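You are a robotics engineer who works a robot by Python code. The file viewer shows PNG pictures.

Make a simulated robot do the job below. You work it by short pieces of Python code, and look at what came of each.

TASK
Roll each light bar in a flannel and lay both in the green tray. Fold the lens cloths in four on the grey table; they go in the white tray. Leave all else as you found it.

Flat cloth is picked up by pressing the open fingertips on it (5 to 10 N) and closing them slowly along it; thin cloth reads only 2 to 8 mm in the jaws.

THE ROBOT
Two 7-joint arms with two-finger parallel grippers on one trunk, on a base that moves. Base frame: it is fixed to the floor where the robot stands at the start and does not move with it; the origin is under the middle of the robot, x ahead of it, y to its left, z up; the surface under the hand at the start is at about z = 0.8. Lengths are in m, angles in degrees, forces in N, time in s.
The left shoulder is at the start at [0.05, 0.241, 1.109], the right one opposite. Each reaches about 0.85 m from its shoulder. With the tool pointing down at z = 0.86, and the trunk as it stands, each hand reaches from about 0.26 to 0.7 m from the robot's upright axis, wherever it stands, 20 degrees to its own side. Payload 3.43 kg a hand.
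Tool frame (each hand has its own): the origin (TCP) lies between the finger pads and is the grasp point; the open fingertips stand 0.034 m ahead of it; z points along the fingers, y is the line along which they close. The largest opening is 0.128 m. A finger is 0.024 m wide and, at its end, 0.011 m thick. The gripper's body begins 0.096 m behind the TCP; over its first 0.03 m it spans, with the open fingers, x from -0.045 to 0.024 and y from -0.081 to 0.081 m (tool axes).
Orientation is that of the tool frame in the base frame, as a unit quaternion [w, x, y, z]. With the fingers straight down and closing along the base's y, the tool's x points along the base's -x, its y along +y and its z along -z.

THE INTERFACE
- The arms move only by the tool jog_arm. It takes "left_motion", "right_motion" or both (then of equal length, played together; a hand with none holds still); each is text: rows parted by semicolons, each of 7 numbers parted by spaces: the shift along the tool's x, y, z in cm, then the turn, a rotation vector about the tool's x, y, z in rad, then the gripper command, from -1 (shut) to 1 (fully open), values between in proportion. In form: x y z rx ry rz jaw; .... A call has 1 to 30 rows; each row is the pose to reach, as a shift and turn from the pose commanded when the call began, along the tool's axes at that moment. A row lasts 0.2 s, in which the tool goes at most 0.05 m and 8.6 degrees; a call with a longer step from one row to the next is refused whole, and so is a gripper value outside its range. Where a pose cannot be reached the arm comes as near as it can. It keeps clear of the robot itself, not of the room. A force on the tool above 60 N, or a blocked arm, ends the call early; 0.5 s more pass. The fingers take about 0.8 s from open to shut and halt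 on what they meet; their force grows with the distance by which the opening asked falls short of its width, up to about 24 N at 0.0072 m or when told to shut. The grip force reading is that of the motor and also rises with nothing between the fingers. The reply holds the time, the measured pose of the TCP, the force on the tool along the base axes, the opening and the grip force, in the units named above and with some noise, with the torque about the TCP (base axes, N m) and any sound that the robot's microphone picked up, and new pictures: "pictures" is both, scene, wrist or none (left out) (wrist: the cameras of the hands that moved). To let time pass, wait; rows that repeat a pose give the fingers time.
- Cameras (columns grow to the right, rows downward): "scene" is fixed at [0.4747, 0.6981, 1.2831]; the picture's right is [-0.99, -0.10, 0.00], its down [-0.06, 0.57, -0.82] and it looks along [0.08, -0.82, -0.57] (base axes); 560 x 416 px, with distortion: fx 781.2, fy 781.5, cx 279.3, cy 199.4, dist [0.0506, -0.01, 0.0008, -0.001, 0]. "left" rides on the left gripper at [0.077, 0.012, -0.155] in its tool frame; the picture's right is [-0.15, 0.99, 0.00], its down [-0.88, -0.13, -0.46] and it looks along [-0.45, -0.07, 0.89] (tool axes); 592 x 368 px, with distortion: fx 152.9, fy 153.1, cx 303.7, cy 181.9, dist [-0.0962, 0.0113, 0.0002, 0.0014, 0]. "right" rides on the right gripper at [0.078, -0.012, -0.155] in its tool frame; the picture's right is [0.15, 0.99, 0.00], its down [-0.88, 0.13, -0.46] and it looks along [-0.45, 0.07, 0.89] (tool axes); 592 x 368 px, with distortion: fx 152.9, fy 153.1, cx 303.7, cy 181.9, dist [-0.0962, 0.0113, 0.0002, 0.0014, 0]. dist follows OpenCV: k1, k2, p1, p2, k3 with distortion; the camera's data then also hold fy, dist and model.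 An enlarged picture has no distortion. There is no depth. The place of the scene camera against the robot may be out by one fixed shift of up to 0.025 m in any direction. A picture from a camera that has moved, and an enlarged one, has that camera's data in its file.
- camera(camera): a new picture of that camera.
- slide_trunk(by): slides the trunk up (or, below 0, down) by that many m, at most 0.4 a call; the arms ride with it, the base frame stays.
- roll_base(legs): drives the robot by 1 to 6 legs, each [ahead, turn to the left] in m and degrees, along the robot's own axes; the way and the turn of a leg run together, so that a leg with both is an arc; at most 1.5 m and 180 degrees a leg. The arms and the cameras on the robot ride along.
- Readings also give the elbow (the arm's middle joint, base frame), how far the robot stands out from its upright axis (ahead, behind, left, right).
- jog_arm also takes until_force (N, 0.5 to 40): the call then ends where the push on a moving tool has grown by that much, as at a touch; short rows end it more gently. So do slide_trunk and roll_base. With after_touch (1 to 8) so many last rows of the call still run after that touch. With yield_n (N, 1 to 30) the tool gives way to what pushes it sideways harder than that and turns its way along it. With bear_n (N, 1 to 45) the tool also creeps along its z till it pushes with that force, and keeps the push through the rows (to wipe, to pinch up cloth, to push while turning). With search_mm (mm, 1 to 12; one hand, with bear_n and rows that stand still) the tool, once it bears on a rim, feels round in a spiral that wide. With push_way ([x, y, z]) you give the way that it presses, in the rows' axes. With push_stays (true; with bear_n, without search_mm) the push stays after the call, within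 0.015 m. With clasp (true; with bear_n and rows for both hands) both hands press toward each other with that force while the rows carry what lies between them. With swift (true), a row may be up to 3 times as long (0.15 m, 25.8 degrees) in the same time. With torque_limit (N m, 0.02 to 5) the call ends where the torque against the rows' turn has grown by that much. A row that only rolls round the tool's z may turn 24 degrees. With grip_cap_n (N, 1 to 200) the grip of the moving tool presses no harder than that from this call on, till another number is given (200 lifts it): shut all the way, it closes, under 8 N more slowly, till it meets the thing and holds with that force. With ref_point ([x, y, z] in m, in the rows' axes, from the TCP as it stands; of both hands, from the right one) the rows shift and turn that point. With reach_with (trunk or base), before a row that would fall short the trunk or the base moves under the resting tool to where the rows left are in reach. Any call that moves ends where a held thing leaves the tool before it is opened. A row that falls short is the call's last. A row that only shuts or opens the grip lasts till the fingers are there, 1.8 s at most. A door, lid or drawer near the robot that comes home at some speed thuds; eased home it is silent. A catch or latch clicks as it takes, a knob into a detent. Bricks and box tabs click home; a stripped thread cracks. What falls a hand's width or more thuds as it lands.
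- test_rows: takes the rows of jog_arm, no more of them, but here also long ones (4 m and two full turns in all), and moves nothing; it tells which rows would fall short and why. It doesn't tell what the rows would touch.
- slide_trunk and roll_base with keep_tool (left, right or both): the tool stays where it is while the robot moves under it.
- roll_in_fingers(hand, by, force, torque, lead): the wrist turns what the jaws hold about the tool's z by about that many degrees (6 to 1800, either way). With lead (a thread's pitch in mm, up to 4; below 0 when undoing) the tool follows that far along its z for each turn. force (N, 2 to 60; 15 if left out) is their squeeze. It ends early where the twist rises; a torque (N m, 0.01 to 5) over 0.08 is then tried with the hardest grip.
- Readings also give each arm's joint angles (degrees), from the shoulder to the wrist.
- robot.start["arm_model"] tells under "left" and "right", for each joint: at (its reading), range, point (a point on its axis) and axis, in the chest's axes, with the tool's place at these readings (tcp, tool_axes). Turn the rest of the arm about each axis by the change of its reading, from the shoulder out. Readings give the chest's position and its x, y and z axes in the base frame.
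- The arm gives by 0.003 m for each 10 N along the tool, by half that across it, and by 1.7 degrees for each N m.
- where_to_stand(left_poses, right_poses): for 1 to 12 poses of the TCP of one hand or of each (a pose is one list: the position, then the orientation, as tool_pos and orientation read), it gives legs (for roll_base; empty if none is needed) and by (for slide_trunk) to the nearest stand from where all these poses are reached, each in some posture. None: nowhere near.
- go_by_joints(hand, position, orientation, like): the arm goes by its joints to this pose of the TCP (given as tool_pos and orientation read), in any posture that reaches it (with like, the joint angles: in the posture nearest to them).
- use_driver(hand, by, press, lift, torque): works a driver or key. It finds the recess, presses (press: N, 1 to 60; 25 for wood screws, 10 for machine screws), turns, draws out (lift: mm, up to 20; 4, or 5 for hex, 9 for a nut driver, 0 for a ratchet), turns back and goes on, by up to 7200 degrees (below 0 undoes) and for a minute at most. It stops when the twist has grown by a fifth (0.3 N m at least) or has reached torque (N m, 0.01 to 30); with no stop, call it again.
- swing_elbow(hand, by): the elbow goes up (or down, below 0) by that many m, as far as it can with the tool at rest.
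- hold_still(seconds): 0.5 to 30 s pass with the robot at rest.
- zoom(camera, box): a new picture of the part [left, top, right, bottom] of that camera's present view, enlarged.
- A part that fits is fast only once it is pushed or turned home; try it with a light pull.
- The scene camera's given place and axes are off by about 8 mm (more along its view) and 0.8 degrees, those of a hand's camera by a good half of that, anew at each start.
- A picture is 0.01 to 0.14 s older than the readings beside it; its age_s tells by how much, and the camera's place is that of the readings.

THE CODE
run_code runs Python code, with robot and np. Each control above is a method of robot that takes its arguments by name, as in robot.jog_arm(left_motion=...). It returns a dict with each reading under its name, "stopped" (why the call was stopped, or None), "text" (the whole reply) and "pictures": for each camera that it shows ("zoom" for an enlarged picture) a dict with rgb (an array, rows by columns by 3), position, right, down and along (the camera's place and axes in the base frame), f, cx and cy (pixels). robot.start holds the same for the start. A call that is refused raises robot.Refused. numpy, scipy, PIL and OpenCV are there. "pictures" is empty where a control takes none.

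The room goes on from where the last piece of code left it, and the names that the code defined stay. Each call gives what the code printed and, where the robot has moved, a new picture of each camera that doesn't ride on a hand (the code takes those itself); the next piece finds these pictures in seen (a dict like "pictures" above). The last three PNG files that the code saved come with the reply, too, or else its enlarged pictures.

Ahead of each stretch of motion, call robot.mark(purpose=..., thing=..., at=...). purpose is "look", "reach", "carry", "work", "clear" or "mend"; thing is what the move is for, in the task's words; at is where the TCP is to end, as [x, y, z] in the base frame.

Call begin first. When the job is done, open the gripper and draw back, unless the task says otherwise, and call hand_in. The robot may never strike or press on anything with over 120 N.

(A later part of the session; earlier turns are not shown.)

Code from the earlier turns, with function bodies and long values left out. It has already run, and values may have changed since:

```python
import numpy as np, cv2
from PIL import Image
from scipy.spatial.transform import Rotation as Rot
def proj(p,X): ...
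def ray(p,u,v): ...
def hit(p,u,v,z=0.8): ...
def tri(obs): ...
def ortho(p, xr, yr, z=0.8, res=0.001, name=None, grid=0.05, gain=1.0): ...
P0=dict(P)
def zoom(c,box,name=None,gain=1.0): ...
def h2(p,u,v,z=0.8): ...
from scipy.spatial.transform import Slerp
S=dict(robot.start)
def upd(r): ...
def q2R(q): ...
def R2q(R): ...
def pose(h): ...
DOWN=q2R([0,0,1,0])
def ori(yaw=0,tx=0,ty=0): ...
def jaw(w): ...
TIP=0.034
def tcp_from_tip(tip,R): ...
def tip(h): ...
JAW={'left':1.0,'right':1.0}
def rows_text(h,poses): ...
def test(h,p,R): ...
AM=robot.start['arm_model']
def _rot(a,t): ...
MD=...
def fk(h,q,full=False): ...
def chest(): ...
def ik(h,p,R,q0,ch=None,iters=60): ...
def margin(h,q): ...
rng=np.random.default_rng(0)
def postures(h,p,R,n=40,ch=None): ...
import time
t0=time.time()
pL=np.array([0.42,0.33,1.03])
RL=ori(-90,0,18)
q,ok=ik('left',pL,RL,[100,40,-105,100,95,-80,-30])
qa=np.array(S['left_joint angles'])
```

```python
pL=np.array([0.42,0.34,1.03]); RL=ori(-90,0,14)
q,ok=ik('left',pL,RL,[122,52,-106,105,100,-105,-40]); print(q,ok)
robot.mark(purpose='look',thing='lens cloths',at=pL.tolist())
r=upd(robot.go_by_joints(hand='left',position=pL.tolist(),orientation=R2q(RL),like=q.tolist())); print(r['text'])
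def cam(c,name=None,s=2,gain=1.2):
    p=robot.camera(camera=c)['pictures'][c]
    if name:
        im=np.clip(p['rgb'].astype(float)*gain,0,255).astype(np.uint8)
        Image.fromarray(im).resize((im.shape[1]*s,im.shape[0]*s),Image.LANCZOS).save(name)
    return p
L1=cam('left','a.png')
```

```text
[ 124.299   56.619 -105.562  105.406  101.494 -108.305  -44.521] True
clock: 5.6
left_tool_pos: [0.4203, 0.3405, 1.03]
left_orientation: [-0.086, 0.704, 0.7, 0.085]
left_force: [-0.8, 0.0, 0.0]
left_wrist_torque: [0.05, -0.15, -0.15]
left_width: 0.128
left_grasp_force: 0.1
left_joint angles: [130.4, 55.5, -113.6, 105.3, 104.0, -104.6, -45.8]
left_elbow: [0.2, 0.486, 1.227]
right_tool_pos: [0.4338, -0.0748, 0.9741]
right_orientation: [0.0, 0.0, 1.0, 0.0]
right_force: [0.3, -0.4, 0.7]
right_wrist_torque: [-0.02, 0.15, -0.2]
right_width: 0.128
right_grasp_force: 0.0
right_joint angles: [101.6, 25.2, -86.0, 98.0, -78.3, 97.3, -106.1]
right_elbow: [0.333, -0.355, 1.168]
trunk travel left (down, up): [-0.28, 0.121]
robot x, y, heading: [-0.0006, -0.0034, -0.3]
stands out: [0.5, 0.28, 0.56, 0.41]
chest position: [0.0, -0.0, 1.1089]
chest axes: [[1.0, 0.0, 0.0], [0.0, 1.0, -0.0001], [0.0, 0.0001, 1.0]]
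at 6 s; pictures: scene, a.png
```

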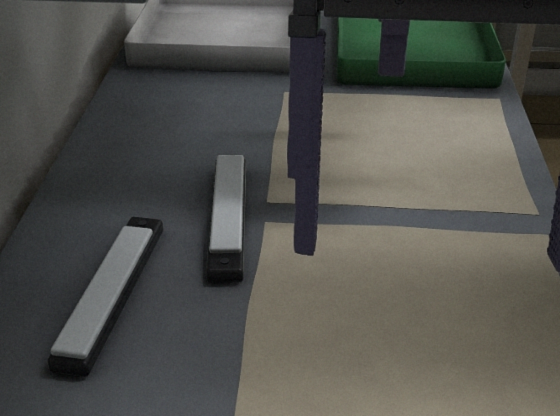

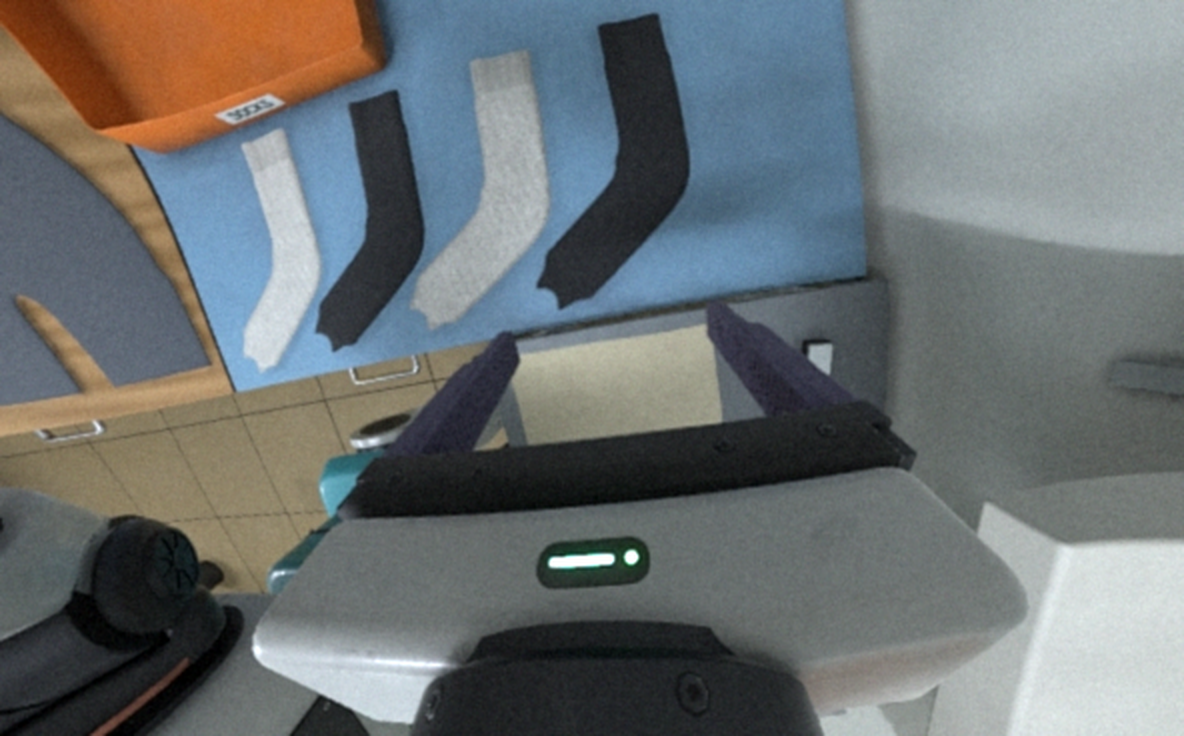

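```python
za=zoom('left',[0,0,170,230],'a.png',1.3)
zb=zoom('left',[0,220,200,368],'b.png',1.6)
zc=zoom('left',[400,130,592,368],'c.png',1.3)
```

```text
at 6 s; pictures: a.png, b.png, c.png
```

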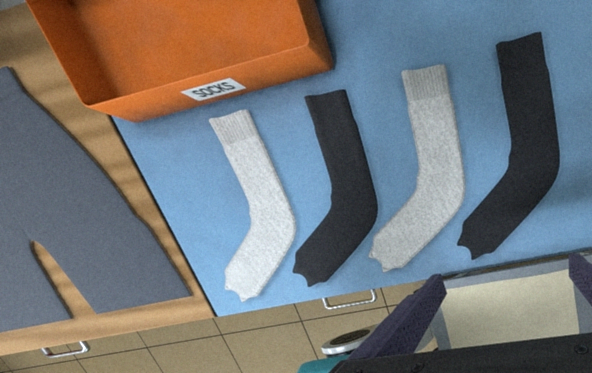

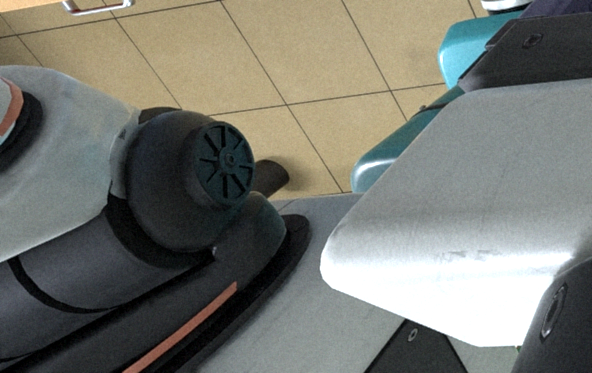

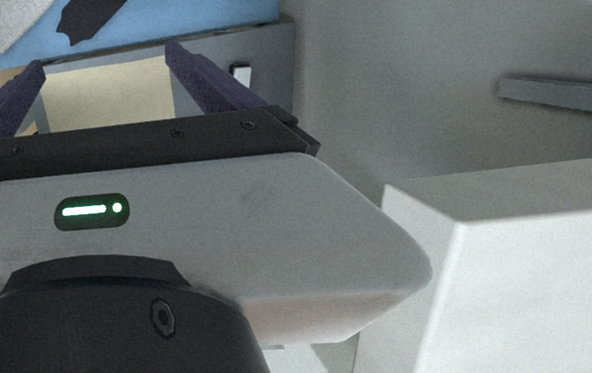

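```python
zd=zoom('scene',[440,0,560,160],'d.png',2.2)
ze=zoom('scene',[0,0,200,130],'e.png',2.0)
zf=zoom('right',[0,0,90,200],'f.png',1.6)
```

```text
at 6 s; pictures: d.png, e.png, f.png
```

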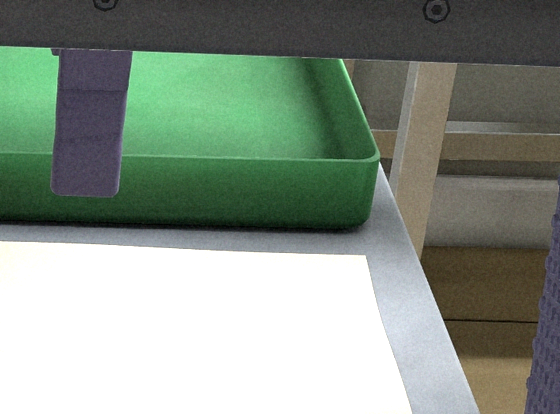

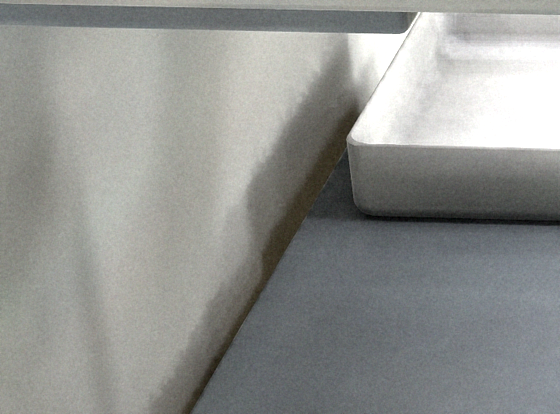

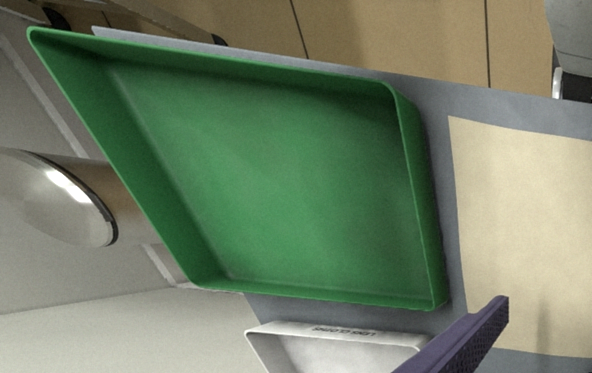

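```python
print(zc['position'])
for uv in [(386,186),(462,222),(592,160),(592,208),(430,373),(355,373),(500,78),(500,97),(592,82),(592,112),(295,22),(280,20),(300,115)]:
    d=ray(zc,*uv); o=zc['position']; print(uv,d,[ (o+d*(X-o[0])/d[0]) for X in (0.7,0.82)], hit(zc,*uv))
# blue table height by triangulating a sock corner
def u2(u,v): return ((u+.5)/2-.5,(v+.5)/2-.5)
print(tri([(P0['left'],*u2(948,298)),(L1,*u2(598,26))]))
print(tri([(P0['left'],*u2(982,158)),(L1,*u2(471,60))]))
print(tri([(P0['left'],*u2(681,403)),(L1,*u2(708,323)),(P0['right'],*u2(873,411))]))
```

```text
[0.432 0.378 1.199]
(386, 186) [ 0.706 -0.518 -0.483] [array([0.7  , 0.182, 1.016]), array([0.82 , 0.094, 0.933])] [ 1.015 -0.049  0.8  ]
(462, 222) [ 0.749 -0.536 -0.389] [array([0.7  , 0.187, 1.06 ]), array([0.82 , 0.101, 0.998])] [ 1.201 -0.172  0.8  ]
(592, 160) [ 0.865 -0.359 -0.351] [array([0.7  , 0.267, 1.09 ]), array([0.82 , 0.217, 1.041])] [ 1.415 -0.03   0.8  ]
(592, 208) [ 0.838 -0.438 -0.325] [array([0.7  , 0.238, 1.095]), array([0.82 , 0.176, 1.049])] [ 1.462 -0.16   0.8  ]
(430, 373) [ 0.567 -0.776 -0.276] [array([0.7  , 0.012, 1.069]), array([ 0.82 , -0.153,  1.01 ])] [ 1.253 -0.746  0.8  ]
(355, 373) [ 0.458 -0.837 -0.3  ] [array([ 0.7  , -0.111,  1.024]), array([ 0.82 , -0.33 ,  0.945])] [ 1.042 -0.735  0.8  ]
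(500, 78) [ 0.86  -0.224 -0.458] [array([0.7  , 0.309, 1.056]), array([0.82 , 0.278, 0.993])] [1.182 0.184 0.8  ]
(500, 97) [ 0.854 -0.265 -0.448] [array([0.7  , 0.295, 1.059]), array([0.82 , 0.258, 0.996])] [1.193 0.143 0.8  ]
(592, 82) [ 0.894 -0.221 -0.389] [array([0.7  , 0.312, 1.082]), array([0.82 , 0.283, 1.03 ])] [1.349 0.152 0.8  ]
(592, 112) [ 0.885 -0.275 -0.375] [array([0.7  , 0.295, 1.085]), array([0.82 , 0.258, 1.034])] [1.373 0.086 0.8  ]
(295, 22) [ 0.665 -0.054 -0.745] [array([0.7  , 0.357, 0.899]), array([0.82 , 0.347, 0.764])] [0.788 0.349 0.8  ]
(280, 20) [ 0.635 -0.041 -0.771] [array([0.7  , 0.361, 0.874]), array([0.82 , 0.354, 0.728])] [0.761 0.357 0.8  ]
(300, 115) [ 0.639 -0.378 -0.67 ] [array([0.7  , 0.22 , 0.918]), array([0.82 , 0.149, 0.792])] [0.813 0.154 0.8  ]
(array([0.454, 0.736, 0.75 ]), [array([-0.4,  0.2]), array([-0.3, -0.3])])
(array([0.272, 0.735, 0.743]), [array([-0.9,  0.6]), array([-0.6, -0.4])])
(array([0.541, 0.322, 0.798]), [array([0.8, 1. ]), array([-0.4,  0.4]), array([-0.5, -0.7])])
at 6 s; pictures: none, as the robot has not moved
```

```python
print(tri([(ze,405,34),(zc,386,186)]))
print(tri([(ze,415,12),(zc,462,222)]))
for uv in [(0,28),(405,34),(0,11),(559,14)]:
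    d=ray(ze,*uv);o=ze['position'];print(uv,[o+d*(Y-o[1])/d[1] for Y in (0.35,0.3,0.25,0.2)])
zg=zoom('left',[400,300,592,368],'a.png',1.2)
zh=zoom('scene',[0,0,280,40],'b.png',1.8)
R1=cam('right','c.png',gain=1.3)
```

```text
(array([0.595, 0.26 , 1.102]), [array([27.5, 54.9]), array([37. , 17.8])])
(array([0.596, 0.261, 1.116]), [array([ 3.9, 12.6]), array([10.2,  5.7])])
(0, 28) [array([0.645, 0.35 , 1.147]), array([0.669, 0.3  , 1.128]), array([0.694, 0.25 , 1.108]), array([0.718, 0.2  , 1.089])]
(405, 34) [array([0.574, 0.35 , 1.149]), array([0.588, 0.3  , 1.13 ]), array([0.603, 0.25 , 1.11 ]), array([0.617, 0.2  , 1.091])]
(0, 11) [array([0.644, 0.35 , 1.15 ]), array([0.668, 0.3  , 1.131]), array([0.693, 0.25 , 1.112]), array([0.717, 0.2  , 1.093])]
(559, 14) [array([0.548, 0.35 , 1.153]), array([0.558, 0.3  , 1.135]), array([0.569, 0.25 , 1.116]), array([0.579, 0.2  , 1.097])]
at 6 s; pictures: a.png, b.png, c.png
```

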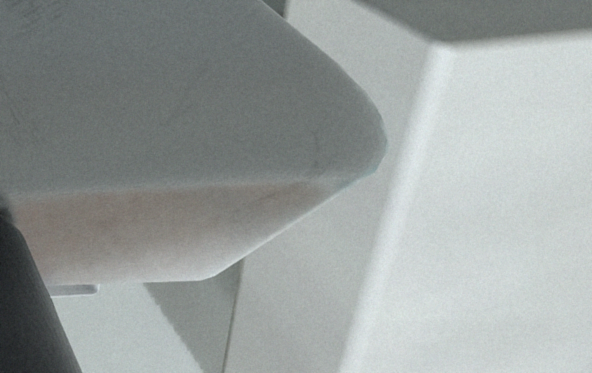

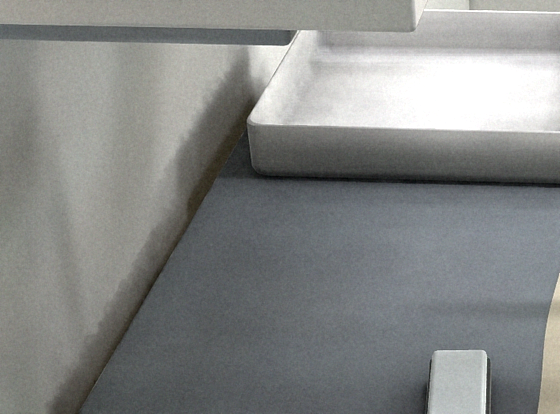

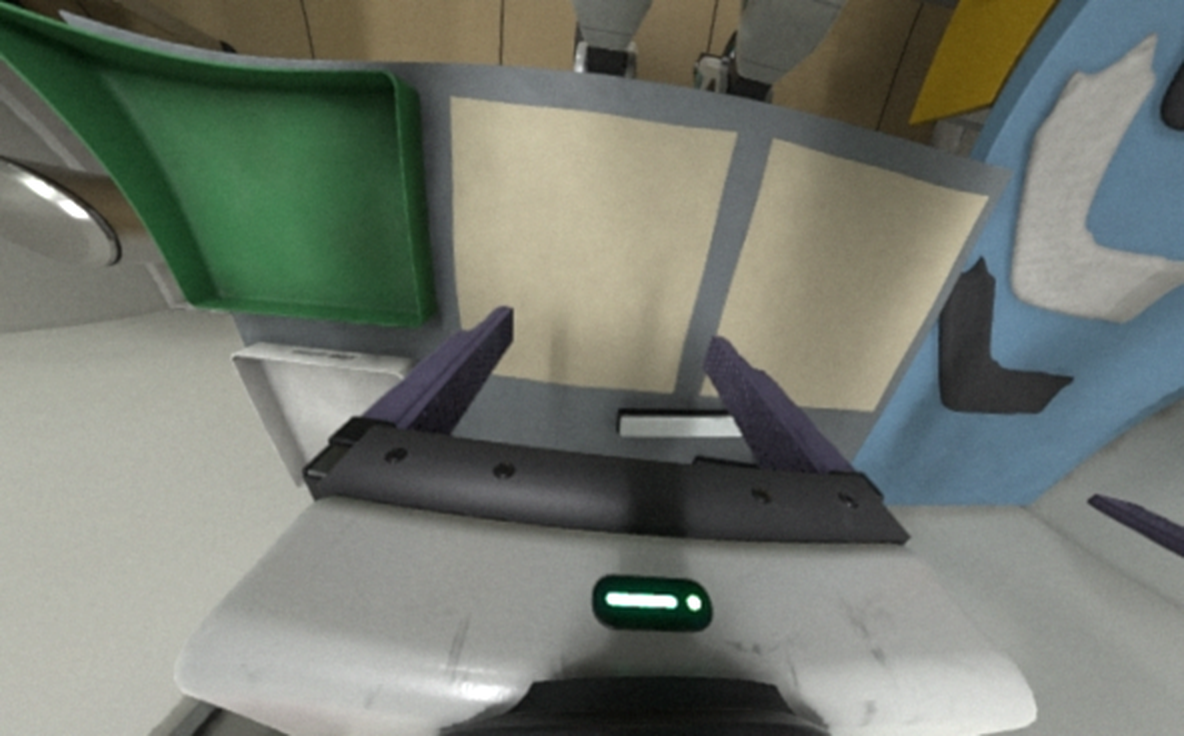

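```python
zi=zoom('scene',[160,0,250,30],'a.png',1.8)
print(tri([(zh,416,31),(zc,386,186)]))
zh2=dict(zh); zh2['position']=zh['position']+np.array([-0.006,0.017,0])
print(tri([(zh2,416,31),(zc,386,186)]))
# scene camera: refine its pose from flannel corners known by the hand cameras
sc=cam('scene','b.png',gain=1.5)
zj=zoom('left',[440,300,540,368],'c.png',1.2)
```

```text
(array([0.553, 0.29 , 1.125]), [array([10.8, 24.4]), array([26.5, 13.5])])
(array([0.551, 0.291, 1.122]), [array([ 5.5, 12.5]), array([13.6,  6.9])])
at 6 s; pictures: a.png, b.png, c.png
```

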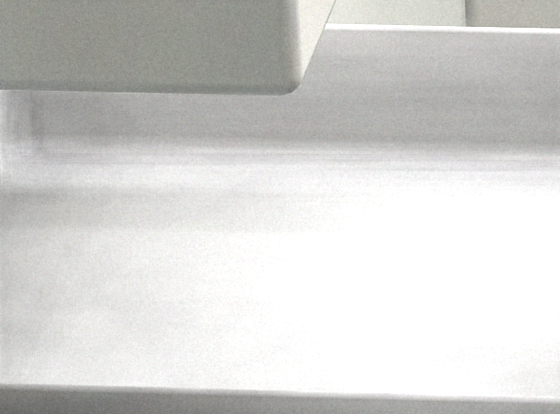

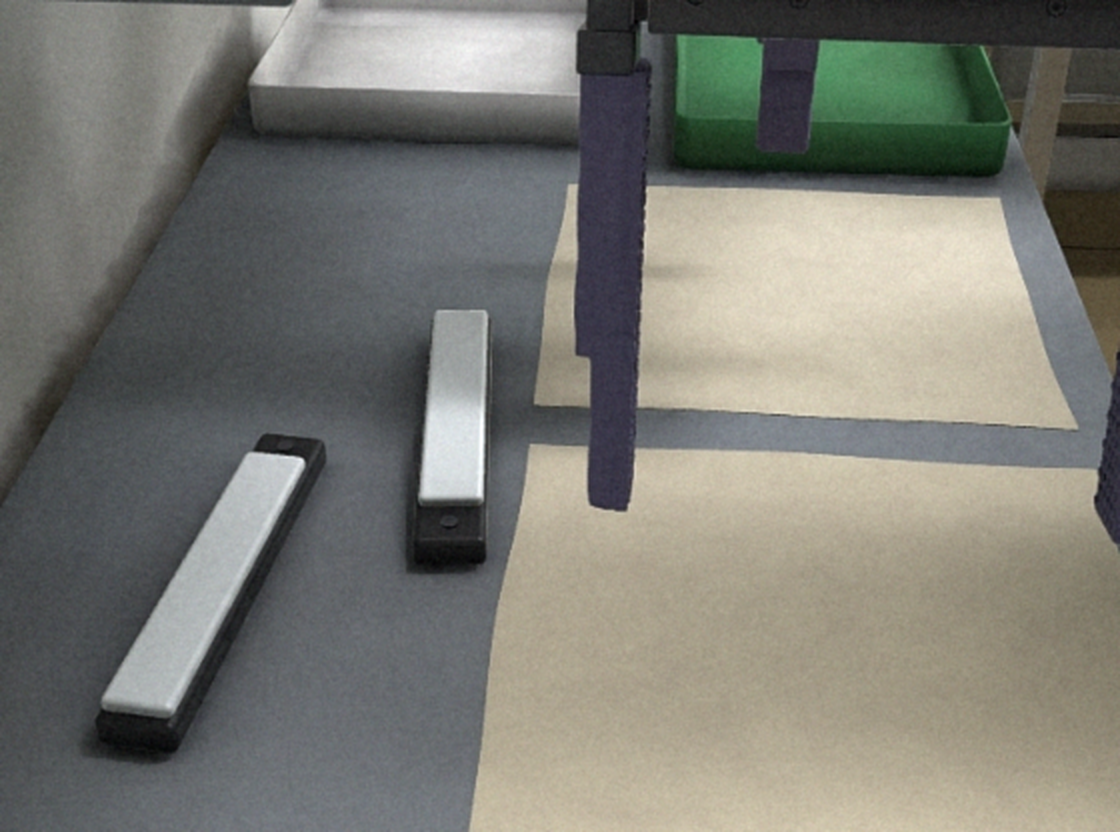

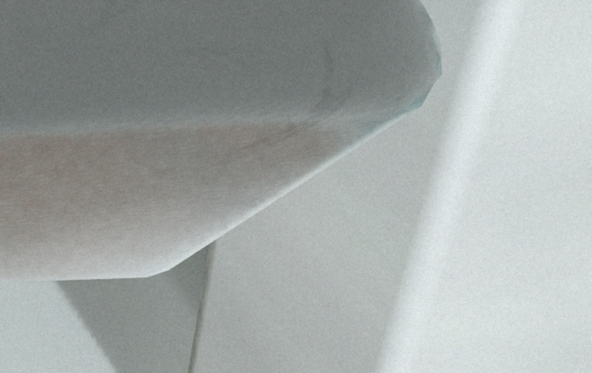

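```python
from scipy.interpolate import PchipInterpolator
def plan(h,wps,step=0.04,astep=7.0,n=None,ease=True,start=None):
    """wps: list of (pos,R,jaw). Smooth path from the present pose. Returns list of row poses."""
    p0,R0=pose(h) if start is None else start[:2]
    j0=JAW[h] if start is None else start[2]
    Ps=np.array([p0]+[np.asarray(w[0],float) for w in wps]); Rs=[R0]+[w[1] for w in wps]; Js=np.array([j0]+[w[2] for w in wps])
    seg=[max(np.linalg.norm(Ps[i+1]-Ps[i])/step,np.degrees((Rs[i].inv()*Rs[i+1]).magnitude())/astep,0.3) for i in range(len(wps))]
    T=np.r_[0,np.cumsum(seg)]
    fp=PchipInterpolator(T,Ps,axis=0); fr=Slerp(T,Rot.concatenate(Rs))
    N=n or int(np.ceil(T[-1]*(1.15 if ease else 1)))+ (1 if ease else 0)
    while True:
        s=np.arange(1,N+1)/N
        if ease:
            g=np.linspace(0,1,401); v=np.minimum(1,0.25+np.minimum(g,1-g)/0.18*0.75); c=np.r_[0,np.cumsum((v[1:]+v[:-1])/2)]; s=np.interp(s,g,c/c[-1])
        t=np.clip(s*T[-1],0,T[-1])
        out=[(fp(x),fr(x),float(np.interp(x,T,Js))) for x in t]
        pp=[(p0,R0)]+[o[:2] for o in out]
        ok=all(np.linalg.norm(pp[i+1][0]-pp[i][0])<0.048 and np.degrees((pp[i][1].inv()*pp[i+1][1]).magnitude())<8.3 for i in range(N))
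        if ok or n: return out
        N+=1
def brief(r,hs=('left','right')):
    print('t',r.get('clock'),'stopped:',r['stopped'])
    for h in hs: print(' ',h,'tcp',np.array(S[h+'_tool_pos']),'tip',tip(h),'F',S[h+'_force'],'w',S[h+'_width'],'g',S[h+'_grasp_force'],'q',S[h+'_joint angles'])
    known=('clock','left_','right_','trunk travel','robot x','stands out','chest ')
    for l in r['text'].split('\n'):
        if not l.startswith(known): print('  >',l)
def run(rows,check=True,quiet=False,**kw):
    """rows: dict hand -> list of poses"""
    N=max(len(v) for v in rows.values())
    rows={h:list(v)+[v[-1]]*(N-len(v)) for h,v in rows.items()}
    for a in range(0,N,30):
        args={h+'_motion':rows_text(h,v[a:a+30]) for h,v in rows.items()}
        if check:
            t=robot.test_rows(**args)['text']
            if 'short' in t: print('NOT RUN:',t); return None
        r=upd(robot.jog_arm(**args,**kw))
        for h,v in rows.items(): JAW[h]=v[min(a+29,N-1)][2]
        if r['stopped']: break
    if not quiet or r['stopped']: brief(r,tuple(rows))
    return r
def plan2(wl,wr,**kw):
    a=plan('left',wl,**kw); b=plan('right',wr,**kw); N=max(len(a),len(b))
    return {'left':plan('left',wl,n=N,**kw),'right':plan('right',wr,n=N,**kw)}
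def sim(h,rows,q0=None,ch=None):
    q=np.array(S[h+'_joint angles'] if q0 is None else q0,float); out=[]
    c,C=ch if ch is not None else chest()
    for p,R,j in rows:
        q,ok=ik(h,p,R,q,ch); pts=fk(h,q,True)[2]@C.T+c; out.append((q.copy(),ok,pts))
    return out
tgt=([0.37,0.24,1.15],ori(-90,8,-48),1.0)
rows=plan('left',[tgt]); o=sim('left',rows); print(len(rows),o[-1][0],all(x[1] for x in o),o[-1][2][3:])
robot.mark(purpose='look',thing='lens cloths',at=tgt[0])
r=run({'left':rows})
L2=cam('left','a.png')
```

```text
12 [132.769  79.254 -99.202 108.47  142.2   -81.59  -46.821] True [[0.109 0.542 1.159]
 [0.187 0.513 1.21 ]
 [0.337 0.414 1.307]
 [0.345 0.373 1.27 ]]
t 8.4 stopped: None
  left tcp [0.369 0.239 1.15 ] tip [0.374 0.214 1.128] F [1.1, -1.1, 1.7] w 0.128 g 0.1 q [132.7, 79.3, -98.8, 108.9, 141.8, -81.5, -46.1]
  > left joints allow a turn about the tool's z of: [130.0, -220.0]
at 8 s; pictures: scene, a.png
```

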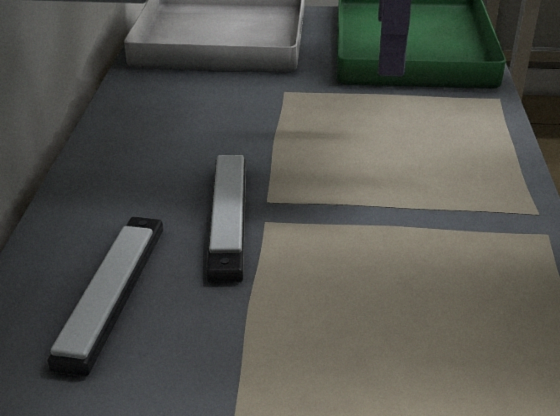

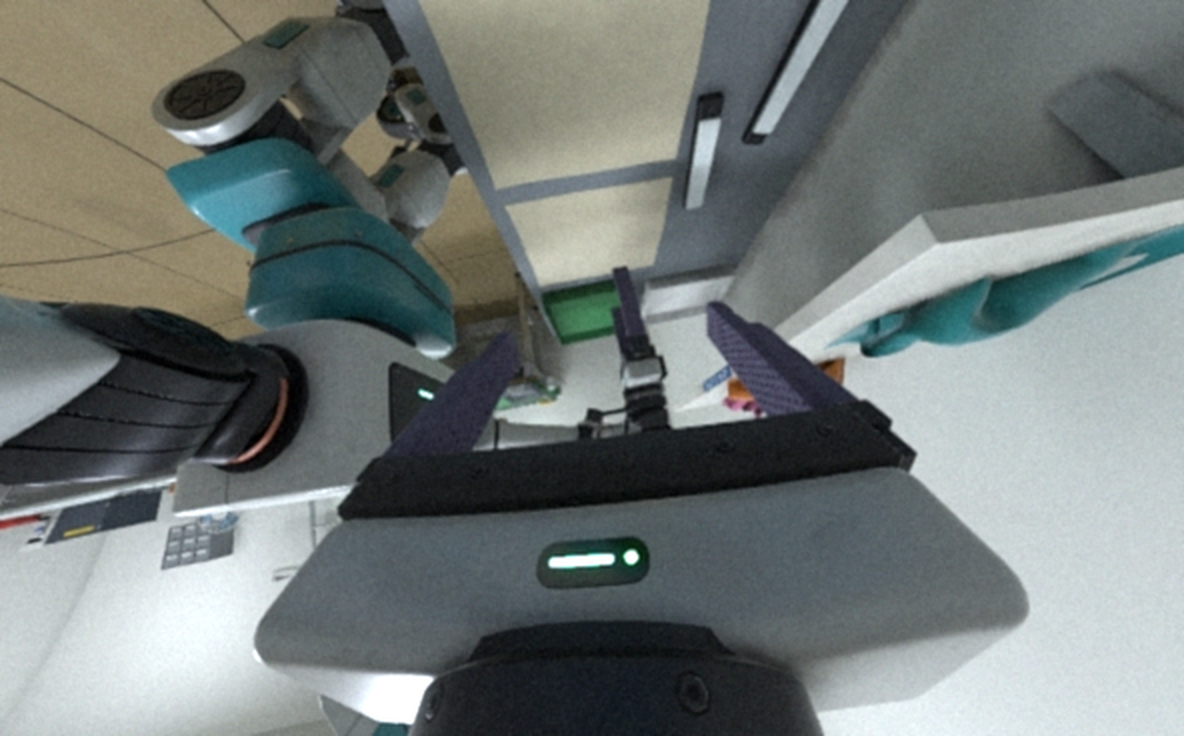

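```python
def zoomr(c,box,name,gain=1.2,rot=True,s=1.6):
    p=robot.zoom(camera=c,box=box)['pictures']['zoom']
    im=np.clip(p['rgb'].astype(float)*gain,0,255).astype(np.uint8)
    if rot: im=im[::-1,::-1]
    Image.fromarray(im).resize((int(im.shape[1]*s),int(im.shape[0]*s)),Image.LANCZOS).save(name); return p
zk=zoomr('left',[390,70,592,200],'a.png',s=2)
zl=zoomr('left',[330,155,440,220],'b.png',s=2)
zm=zoomr('left',[210,130,310,220],'c.png',s=2)
```

```text
at 8 s; pictures: a.png, b.png, c.png
```

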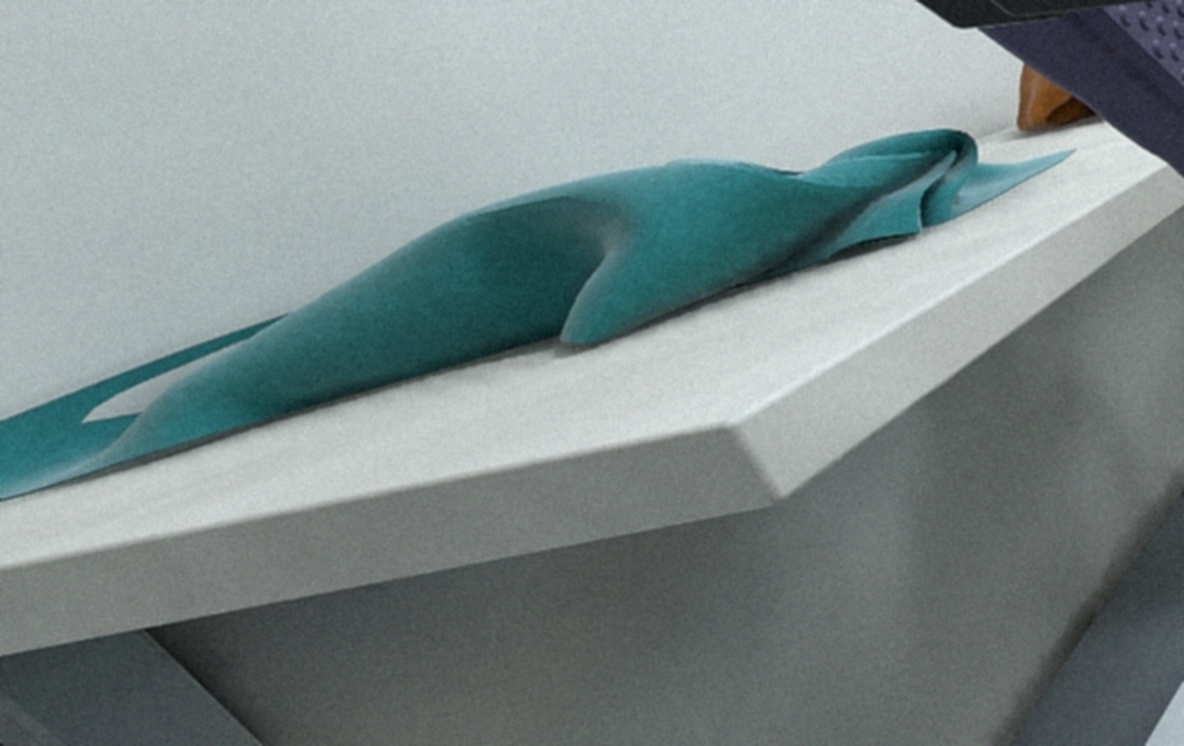

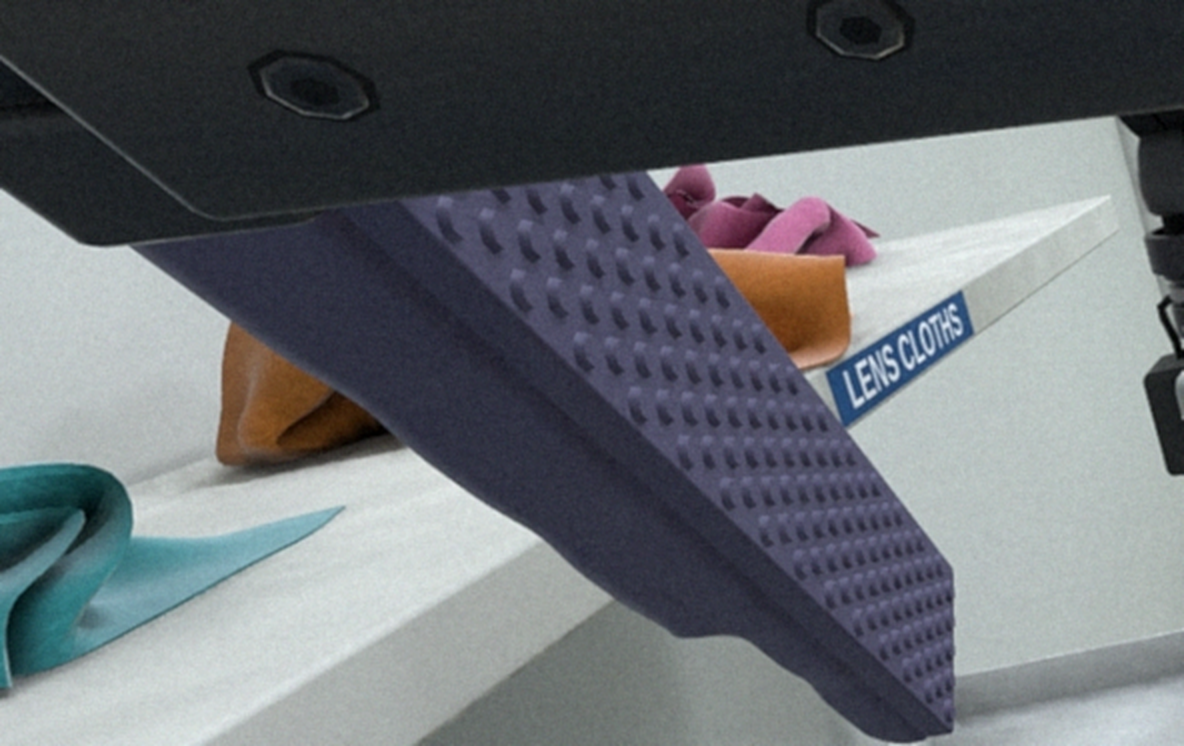

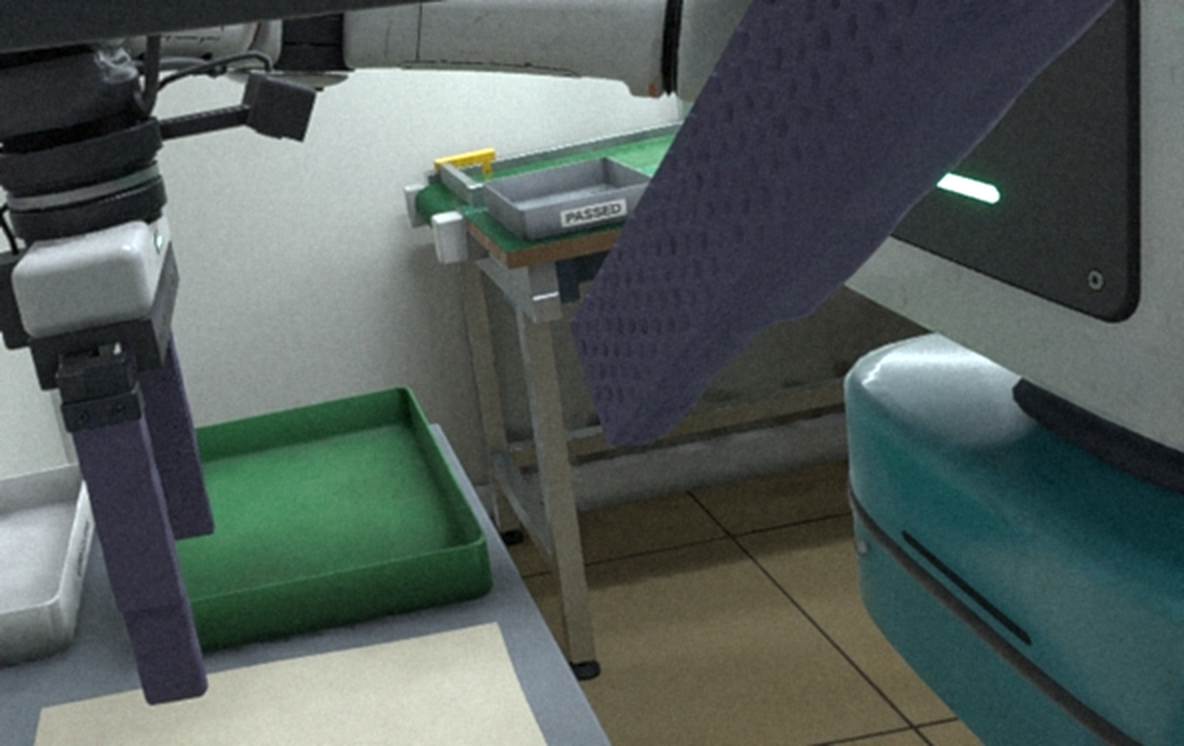

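```python
def ur(p,U,V,s=2):
    H,W=p['rgb'].shape[:2]; return (W-1-((U+.5)/s-.5), H-1-((V+.5)/s-.5))
print('top corner',tri([(zk,*ur(zk,733,423)),(zc,462,222)]))
print('bot corner',tri([(zk,*ur(zk,782,498)),(zc,386,186)]))
print('far end',hit(zl,*ur(zl,1110,197),1.14),hit(zl,*ur(zl,1118,230),1.12))
print('orange',hit(zl,*ur(zl,222,462),1.14),hit(zl,*ur(zl,848,350),1.14),'pink',hit(zl,*ur(zl,872,262),1.14),'teal',hit(zl,*ur(zl,343,507),1.14),hit(zk,*ur(zk,565,345),1.14),hit(zk,*ur(zk,0,497),1.14))
zn=zoom('left',[320,0,440,115],'a.png',1.3)
ortho(L2,(0.15,0.85),(-0.6,0.4),name='b.png',gain=1.1)
sc=cam('scene'); ortho(sc,(0.15,0.85),(-0.6,0.4),name='c.png',gain=1.4);
```

```text
top corner (array([0.567, 0.28 , 1.129]), [array([ 2.8, -2.7]), array([0.6, 3.1])])
bot corner (array([0.561, 0.283, 1.111]), [array([ 1. , -1.1]), array([0.1, 0.9])])
far end [ 0.555 -0.379  1.14 ] [ 0.561 -0.403  1.12 ]
orange [ 0.773 -0.045  1.14 ] [ 0.547 -0.008  1.14 ] pink [ 0.649 -0.285  1.14 ] teal [0.634 0.081 1.14 ] [0.675 0.234 1.14 ] [0.783 0.269 1.14 ]
at 8 s; pictures: a.png, b.png, c.png
```

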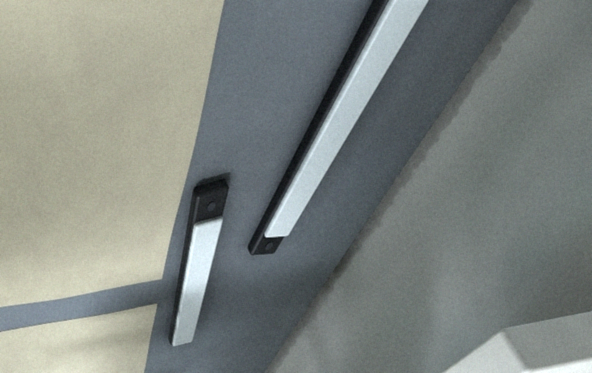

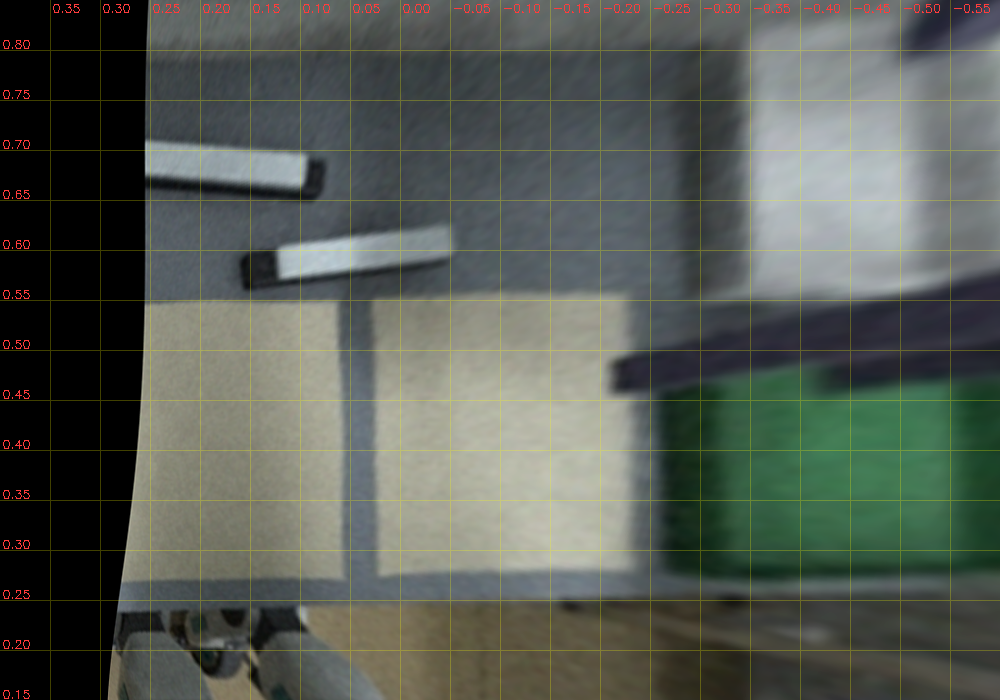

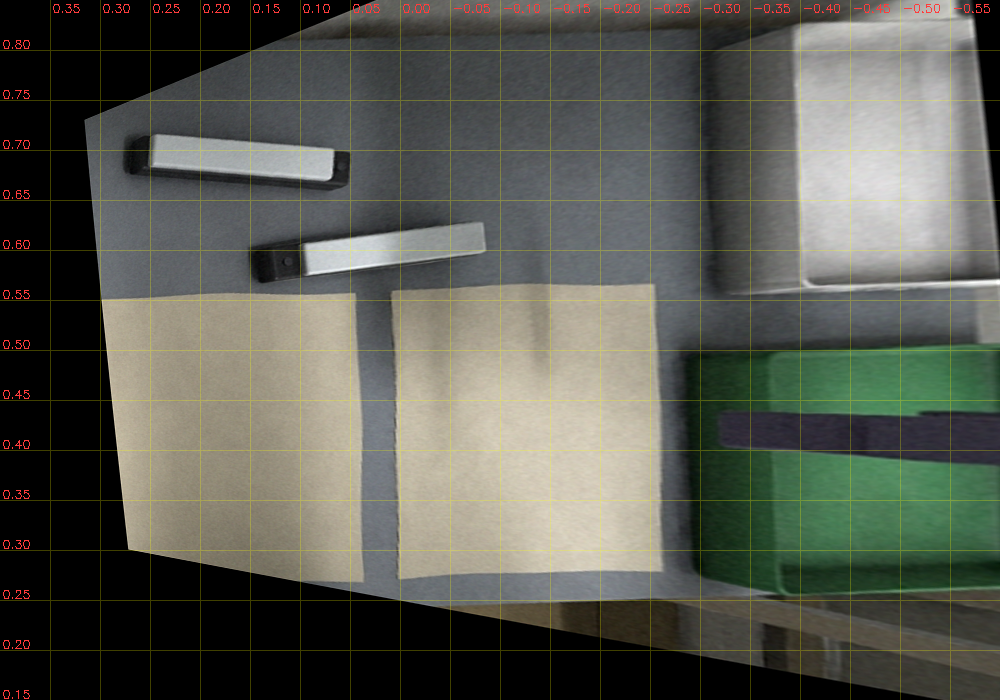

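```python
FC={'Rnr':[0.2754,-0.240],'Rnl':[0.2687,0.0205],'Rfl':[0.5515,0.0265],'Rfr':[0.558,-0.235],'Lnr':[0.2667,0.0543],'Lnl':[0.2584,0.315],'Lfl':[0.541,0.322],'Lfr':[0.549,0.062]}
cen={'R':np.array([0.413,-0.107]),'L':np.array([0.404,0.188])}
OBS=[]; tiles=[]
cur={'scene':sc,'left':L2,'right':R1}
for c,p in cur.items():
    H,W=p['rgb'].shape[:2]
    for k,xy in FC.items():
        X=np.r_[xy,0.8]+(np.array([0.006,-0.017,0]) if c=='scene' else 0); uv=proj(p,X)
        if not(3<uv[0]<W-3 and 3<uv[1]<H-3): continue
        hw=40 if c=='scene' else 25
        z=zoom(c,[int(max(0,uv[0]-hw)),int(max(0,uv[1]-hw*.7)),int(min(W,uv[0]+hw)),int(min(H,uv[1]+hw*.7))])
        im=cv2.GaussianBlur(z['rgb'].astype(np.float32),(0,0),1.5)
        m=((im[...,0]+im[...,1])/2-im[...,2]>6)&(im.mean(2)>70)
        n,lab=cv2.connectedComponents(m.astype(np.uint8))
        din=np.sign(cen[k[0]]-np.array(xy)); ins=proj(z,X+np.r_[din*0.017,0]).round().astype(int)
        try: l=lab[ins[1],ins[0]]
        except IndexError: continue
        if l==0: continue
        vv,uu=np.nonzero(lab==l)
        d=z['along']+((uu-z['cx'])/z['f'])[:,None]*z['right']+((vv-z['cy'])/z['f'])[:,None]*z['down']
        Q=z['position']+d*((0.8-z['position'][2])/d[:,2])[:,None]
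        i=np.argmin(Q[:,:2]@din); OBS.append((c,z,k,uu[i],vv[i]))
        t=np.clip(z['rgb']*1.3,0,255).astype(np.uint8).copy(); cv2.circle(t,(int(uu[i]),int(vv[i])),8,(255,0,0),2); cv2.putText(t,f'{len(OBS)-1} {c} {k}',(5,30),0,1,(255,0,0),2)
        tiles.append(cv2.resize(t,(280,190))); print(len(OBS)-1,c,k,Q[i])
def sheet(tiles,nc,name):
    while len(tiles)%nc: tiles=tiles+[np.zeros_like(tiles[0])]
    Image.fromarray(np.vstack([np.hstack(tiles[i:i+nc]) for i in range(0,len(tiles),nc)])).save(name)
sheet(tiles,5,'a.png')
zo=zoomr('left',[225,170,345,235],'b.png',s=2)
qR=np.array(S['right_joint angles']); pts=fk('right',qR,True)[2]+chest()[0]
print([np.round((np.array([591,372])-proj(zo,x))*2) for x in pts[3:]], zo['f']*2, np.linalg.norm(pts[5]-zo['position']))
```

```text
0 scene Rnr [ 0.279 -0.261  0.8  ]
1 scene Rnl [0.271 0.003 0.8  ]
2 scene Rfl [0.559 0.009 0.8  ]
3 scene Rfr [ 0.566 -0.252  0.8  ]
4 scene Lnr [0.268 0.038 0.8  ]
5 scene Lfr [0.557 0.046 0.8  ]
6 left Rnr [ 0.284 -0.236  0.8  ]
7 left Rnl [0.276 0.021 0.8  ]
8 left Rfl [0.553 0.026 0.8  ]
9 left Rfr [ 0.559 -0.229  0.8  ]
10 left Lnr [0.273 0.055 0.8  ]
11 left Lfr [0.55  0.062 0.8  ]
12 right Rnr [ 0.276 -0.242  0.8  ]
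13 right Rnl [0.269 0.021 0.8  ]
14 right Rfl [0.552 0.027 0.8  ]
15 right Lnr [0.266 0.056 0.8  ]
16 right Lnl [0.259 0.319 0.8  ]
17 right Lfl [0.542 0.324 0.8  ]
[array([475., 208.]), array([377., 199.]), array([173., 170.]), array([213., 340.])] 1458.4 0.4872515812156632
at 8 s; pictures: a.png, b.png
```

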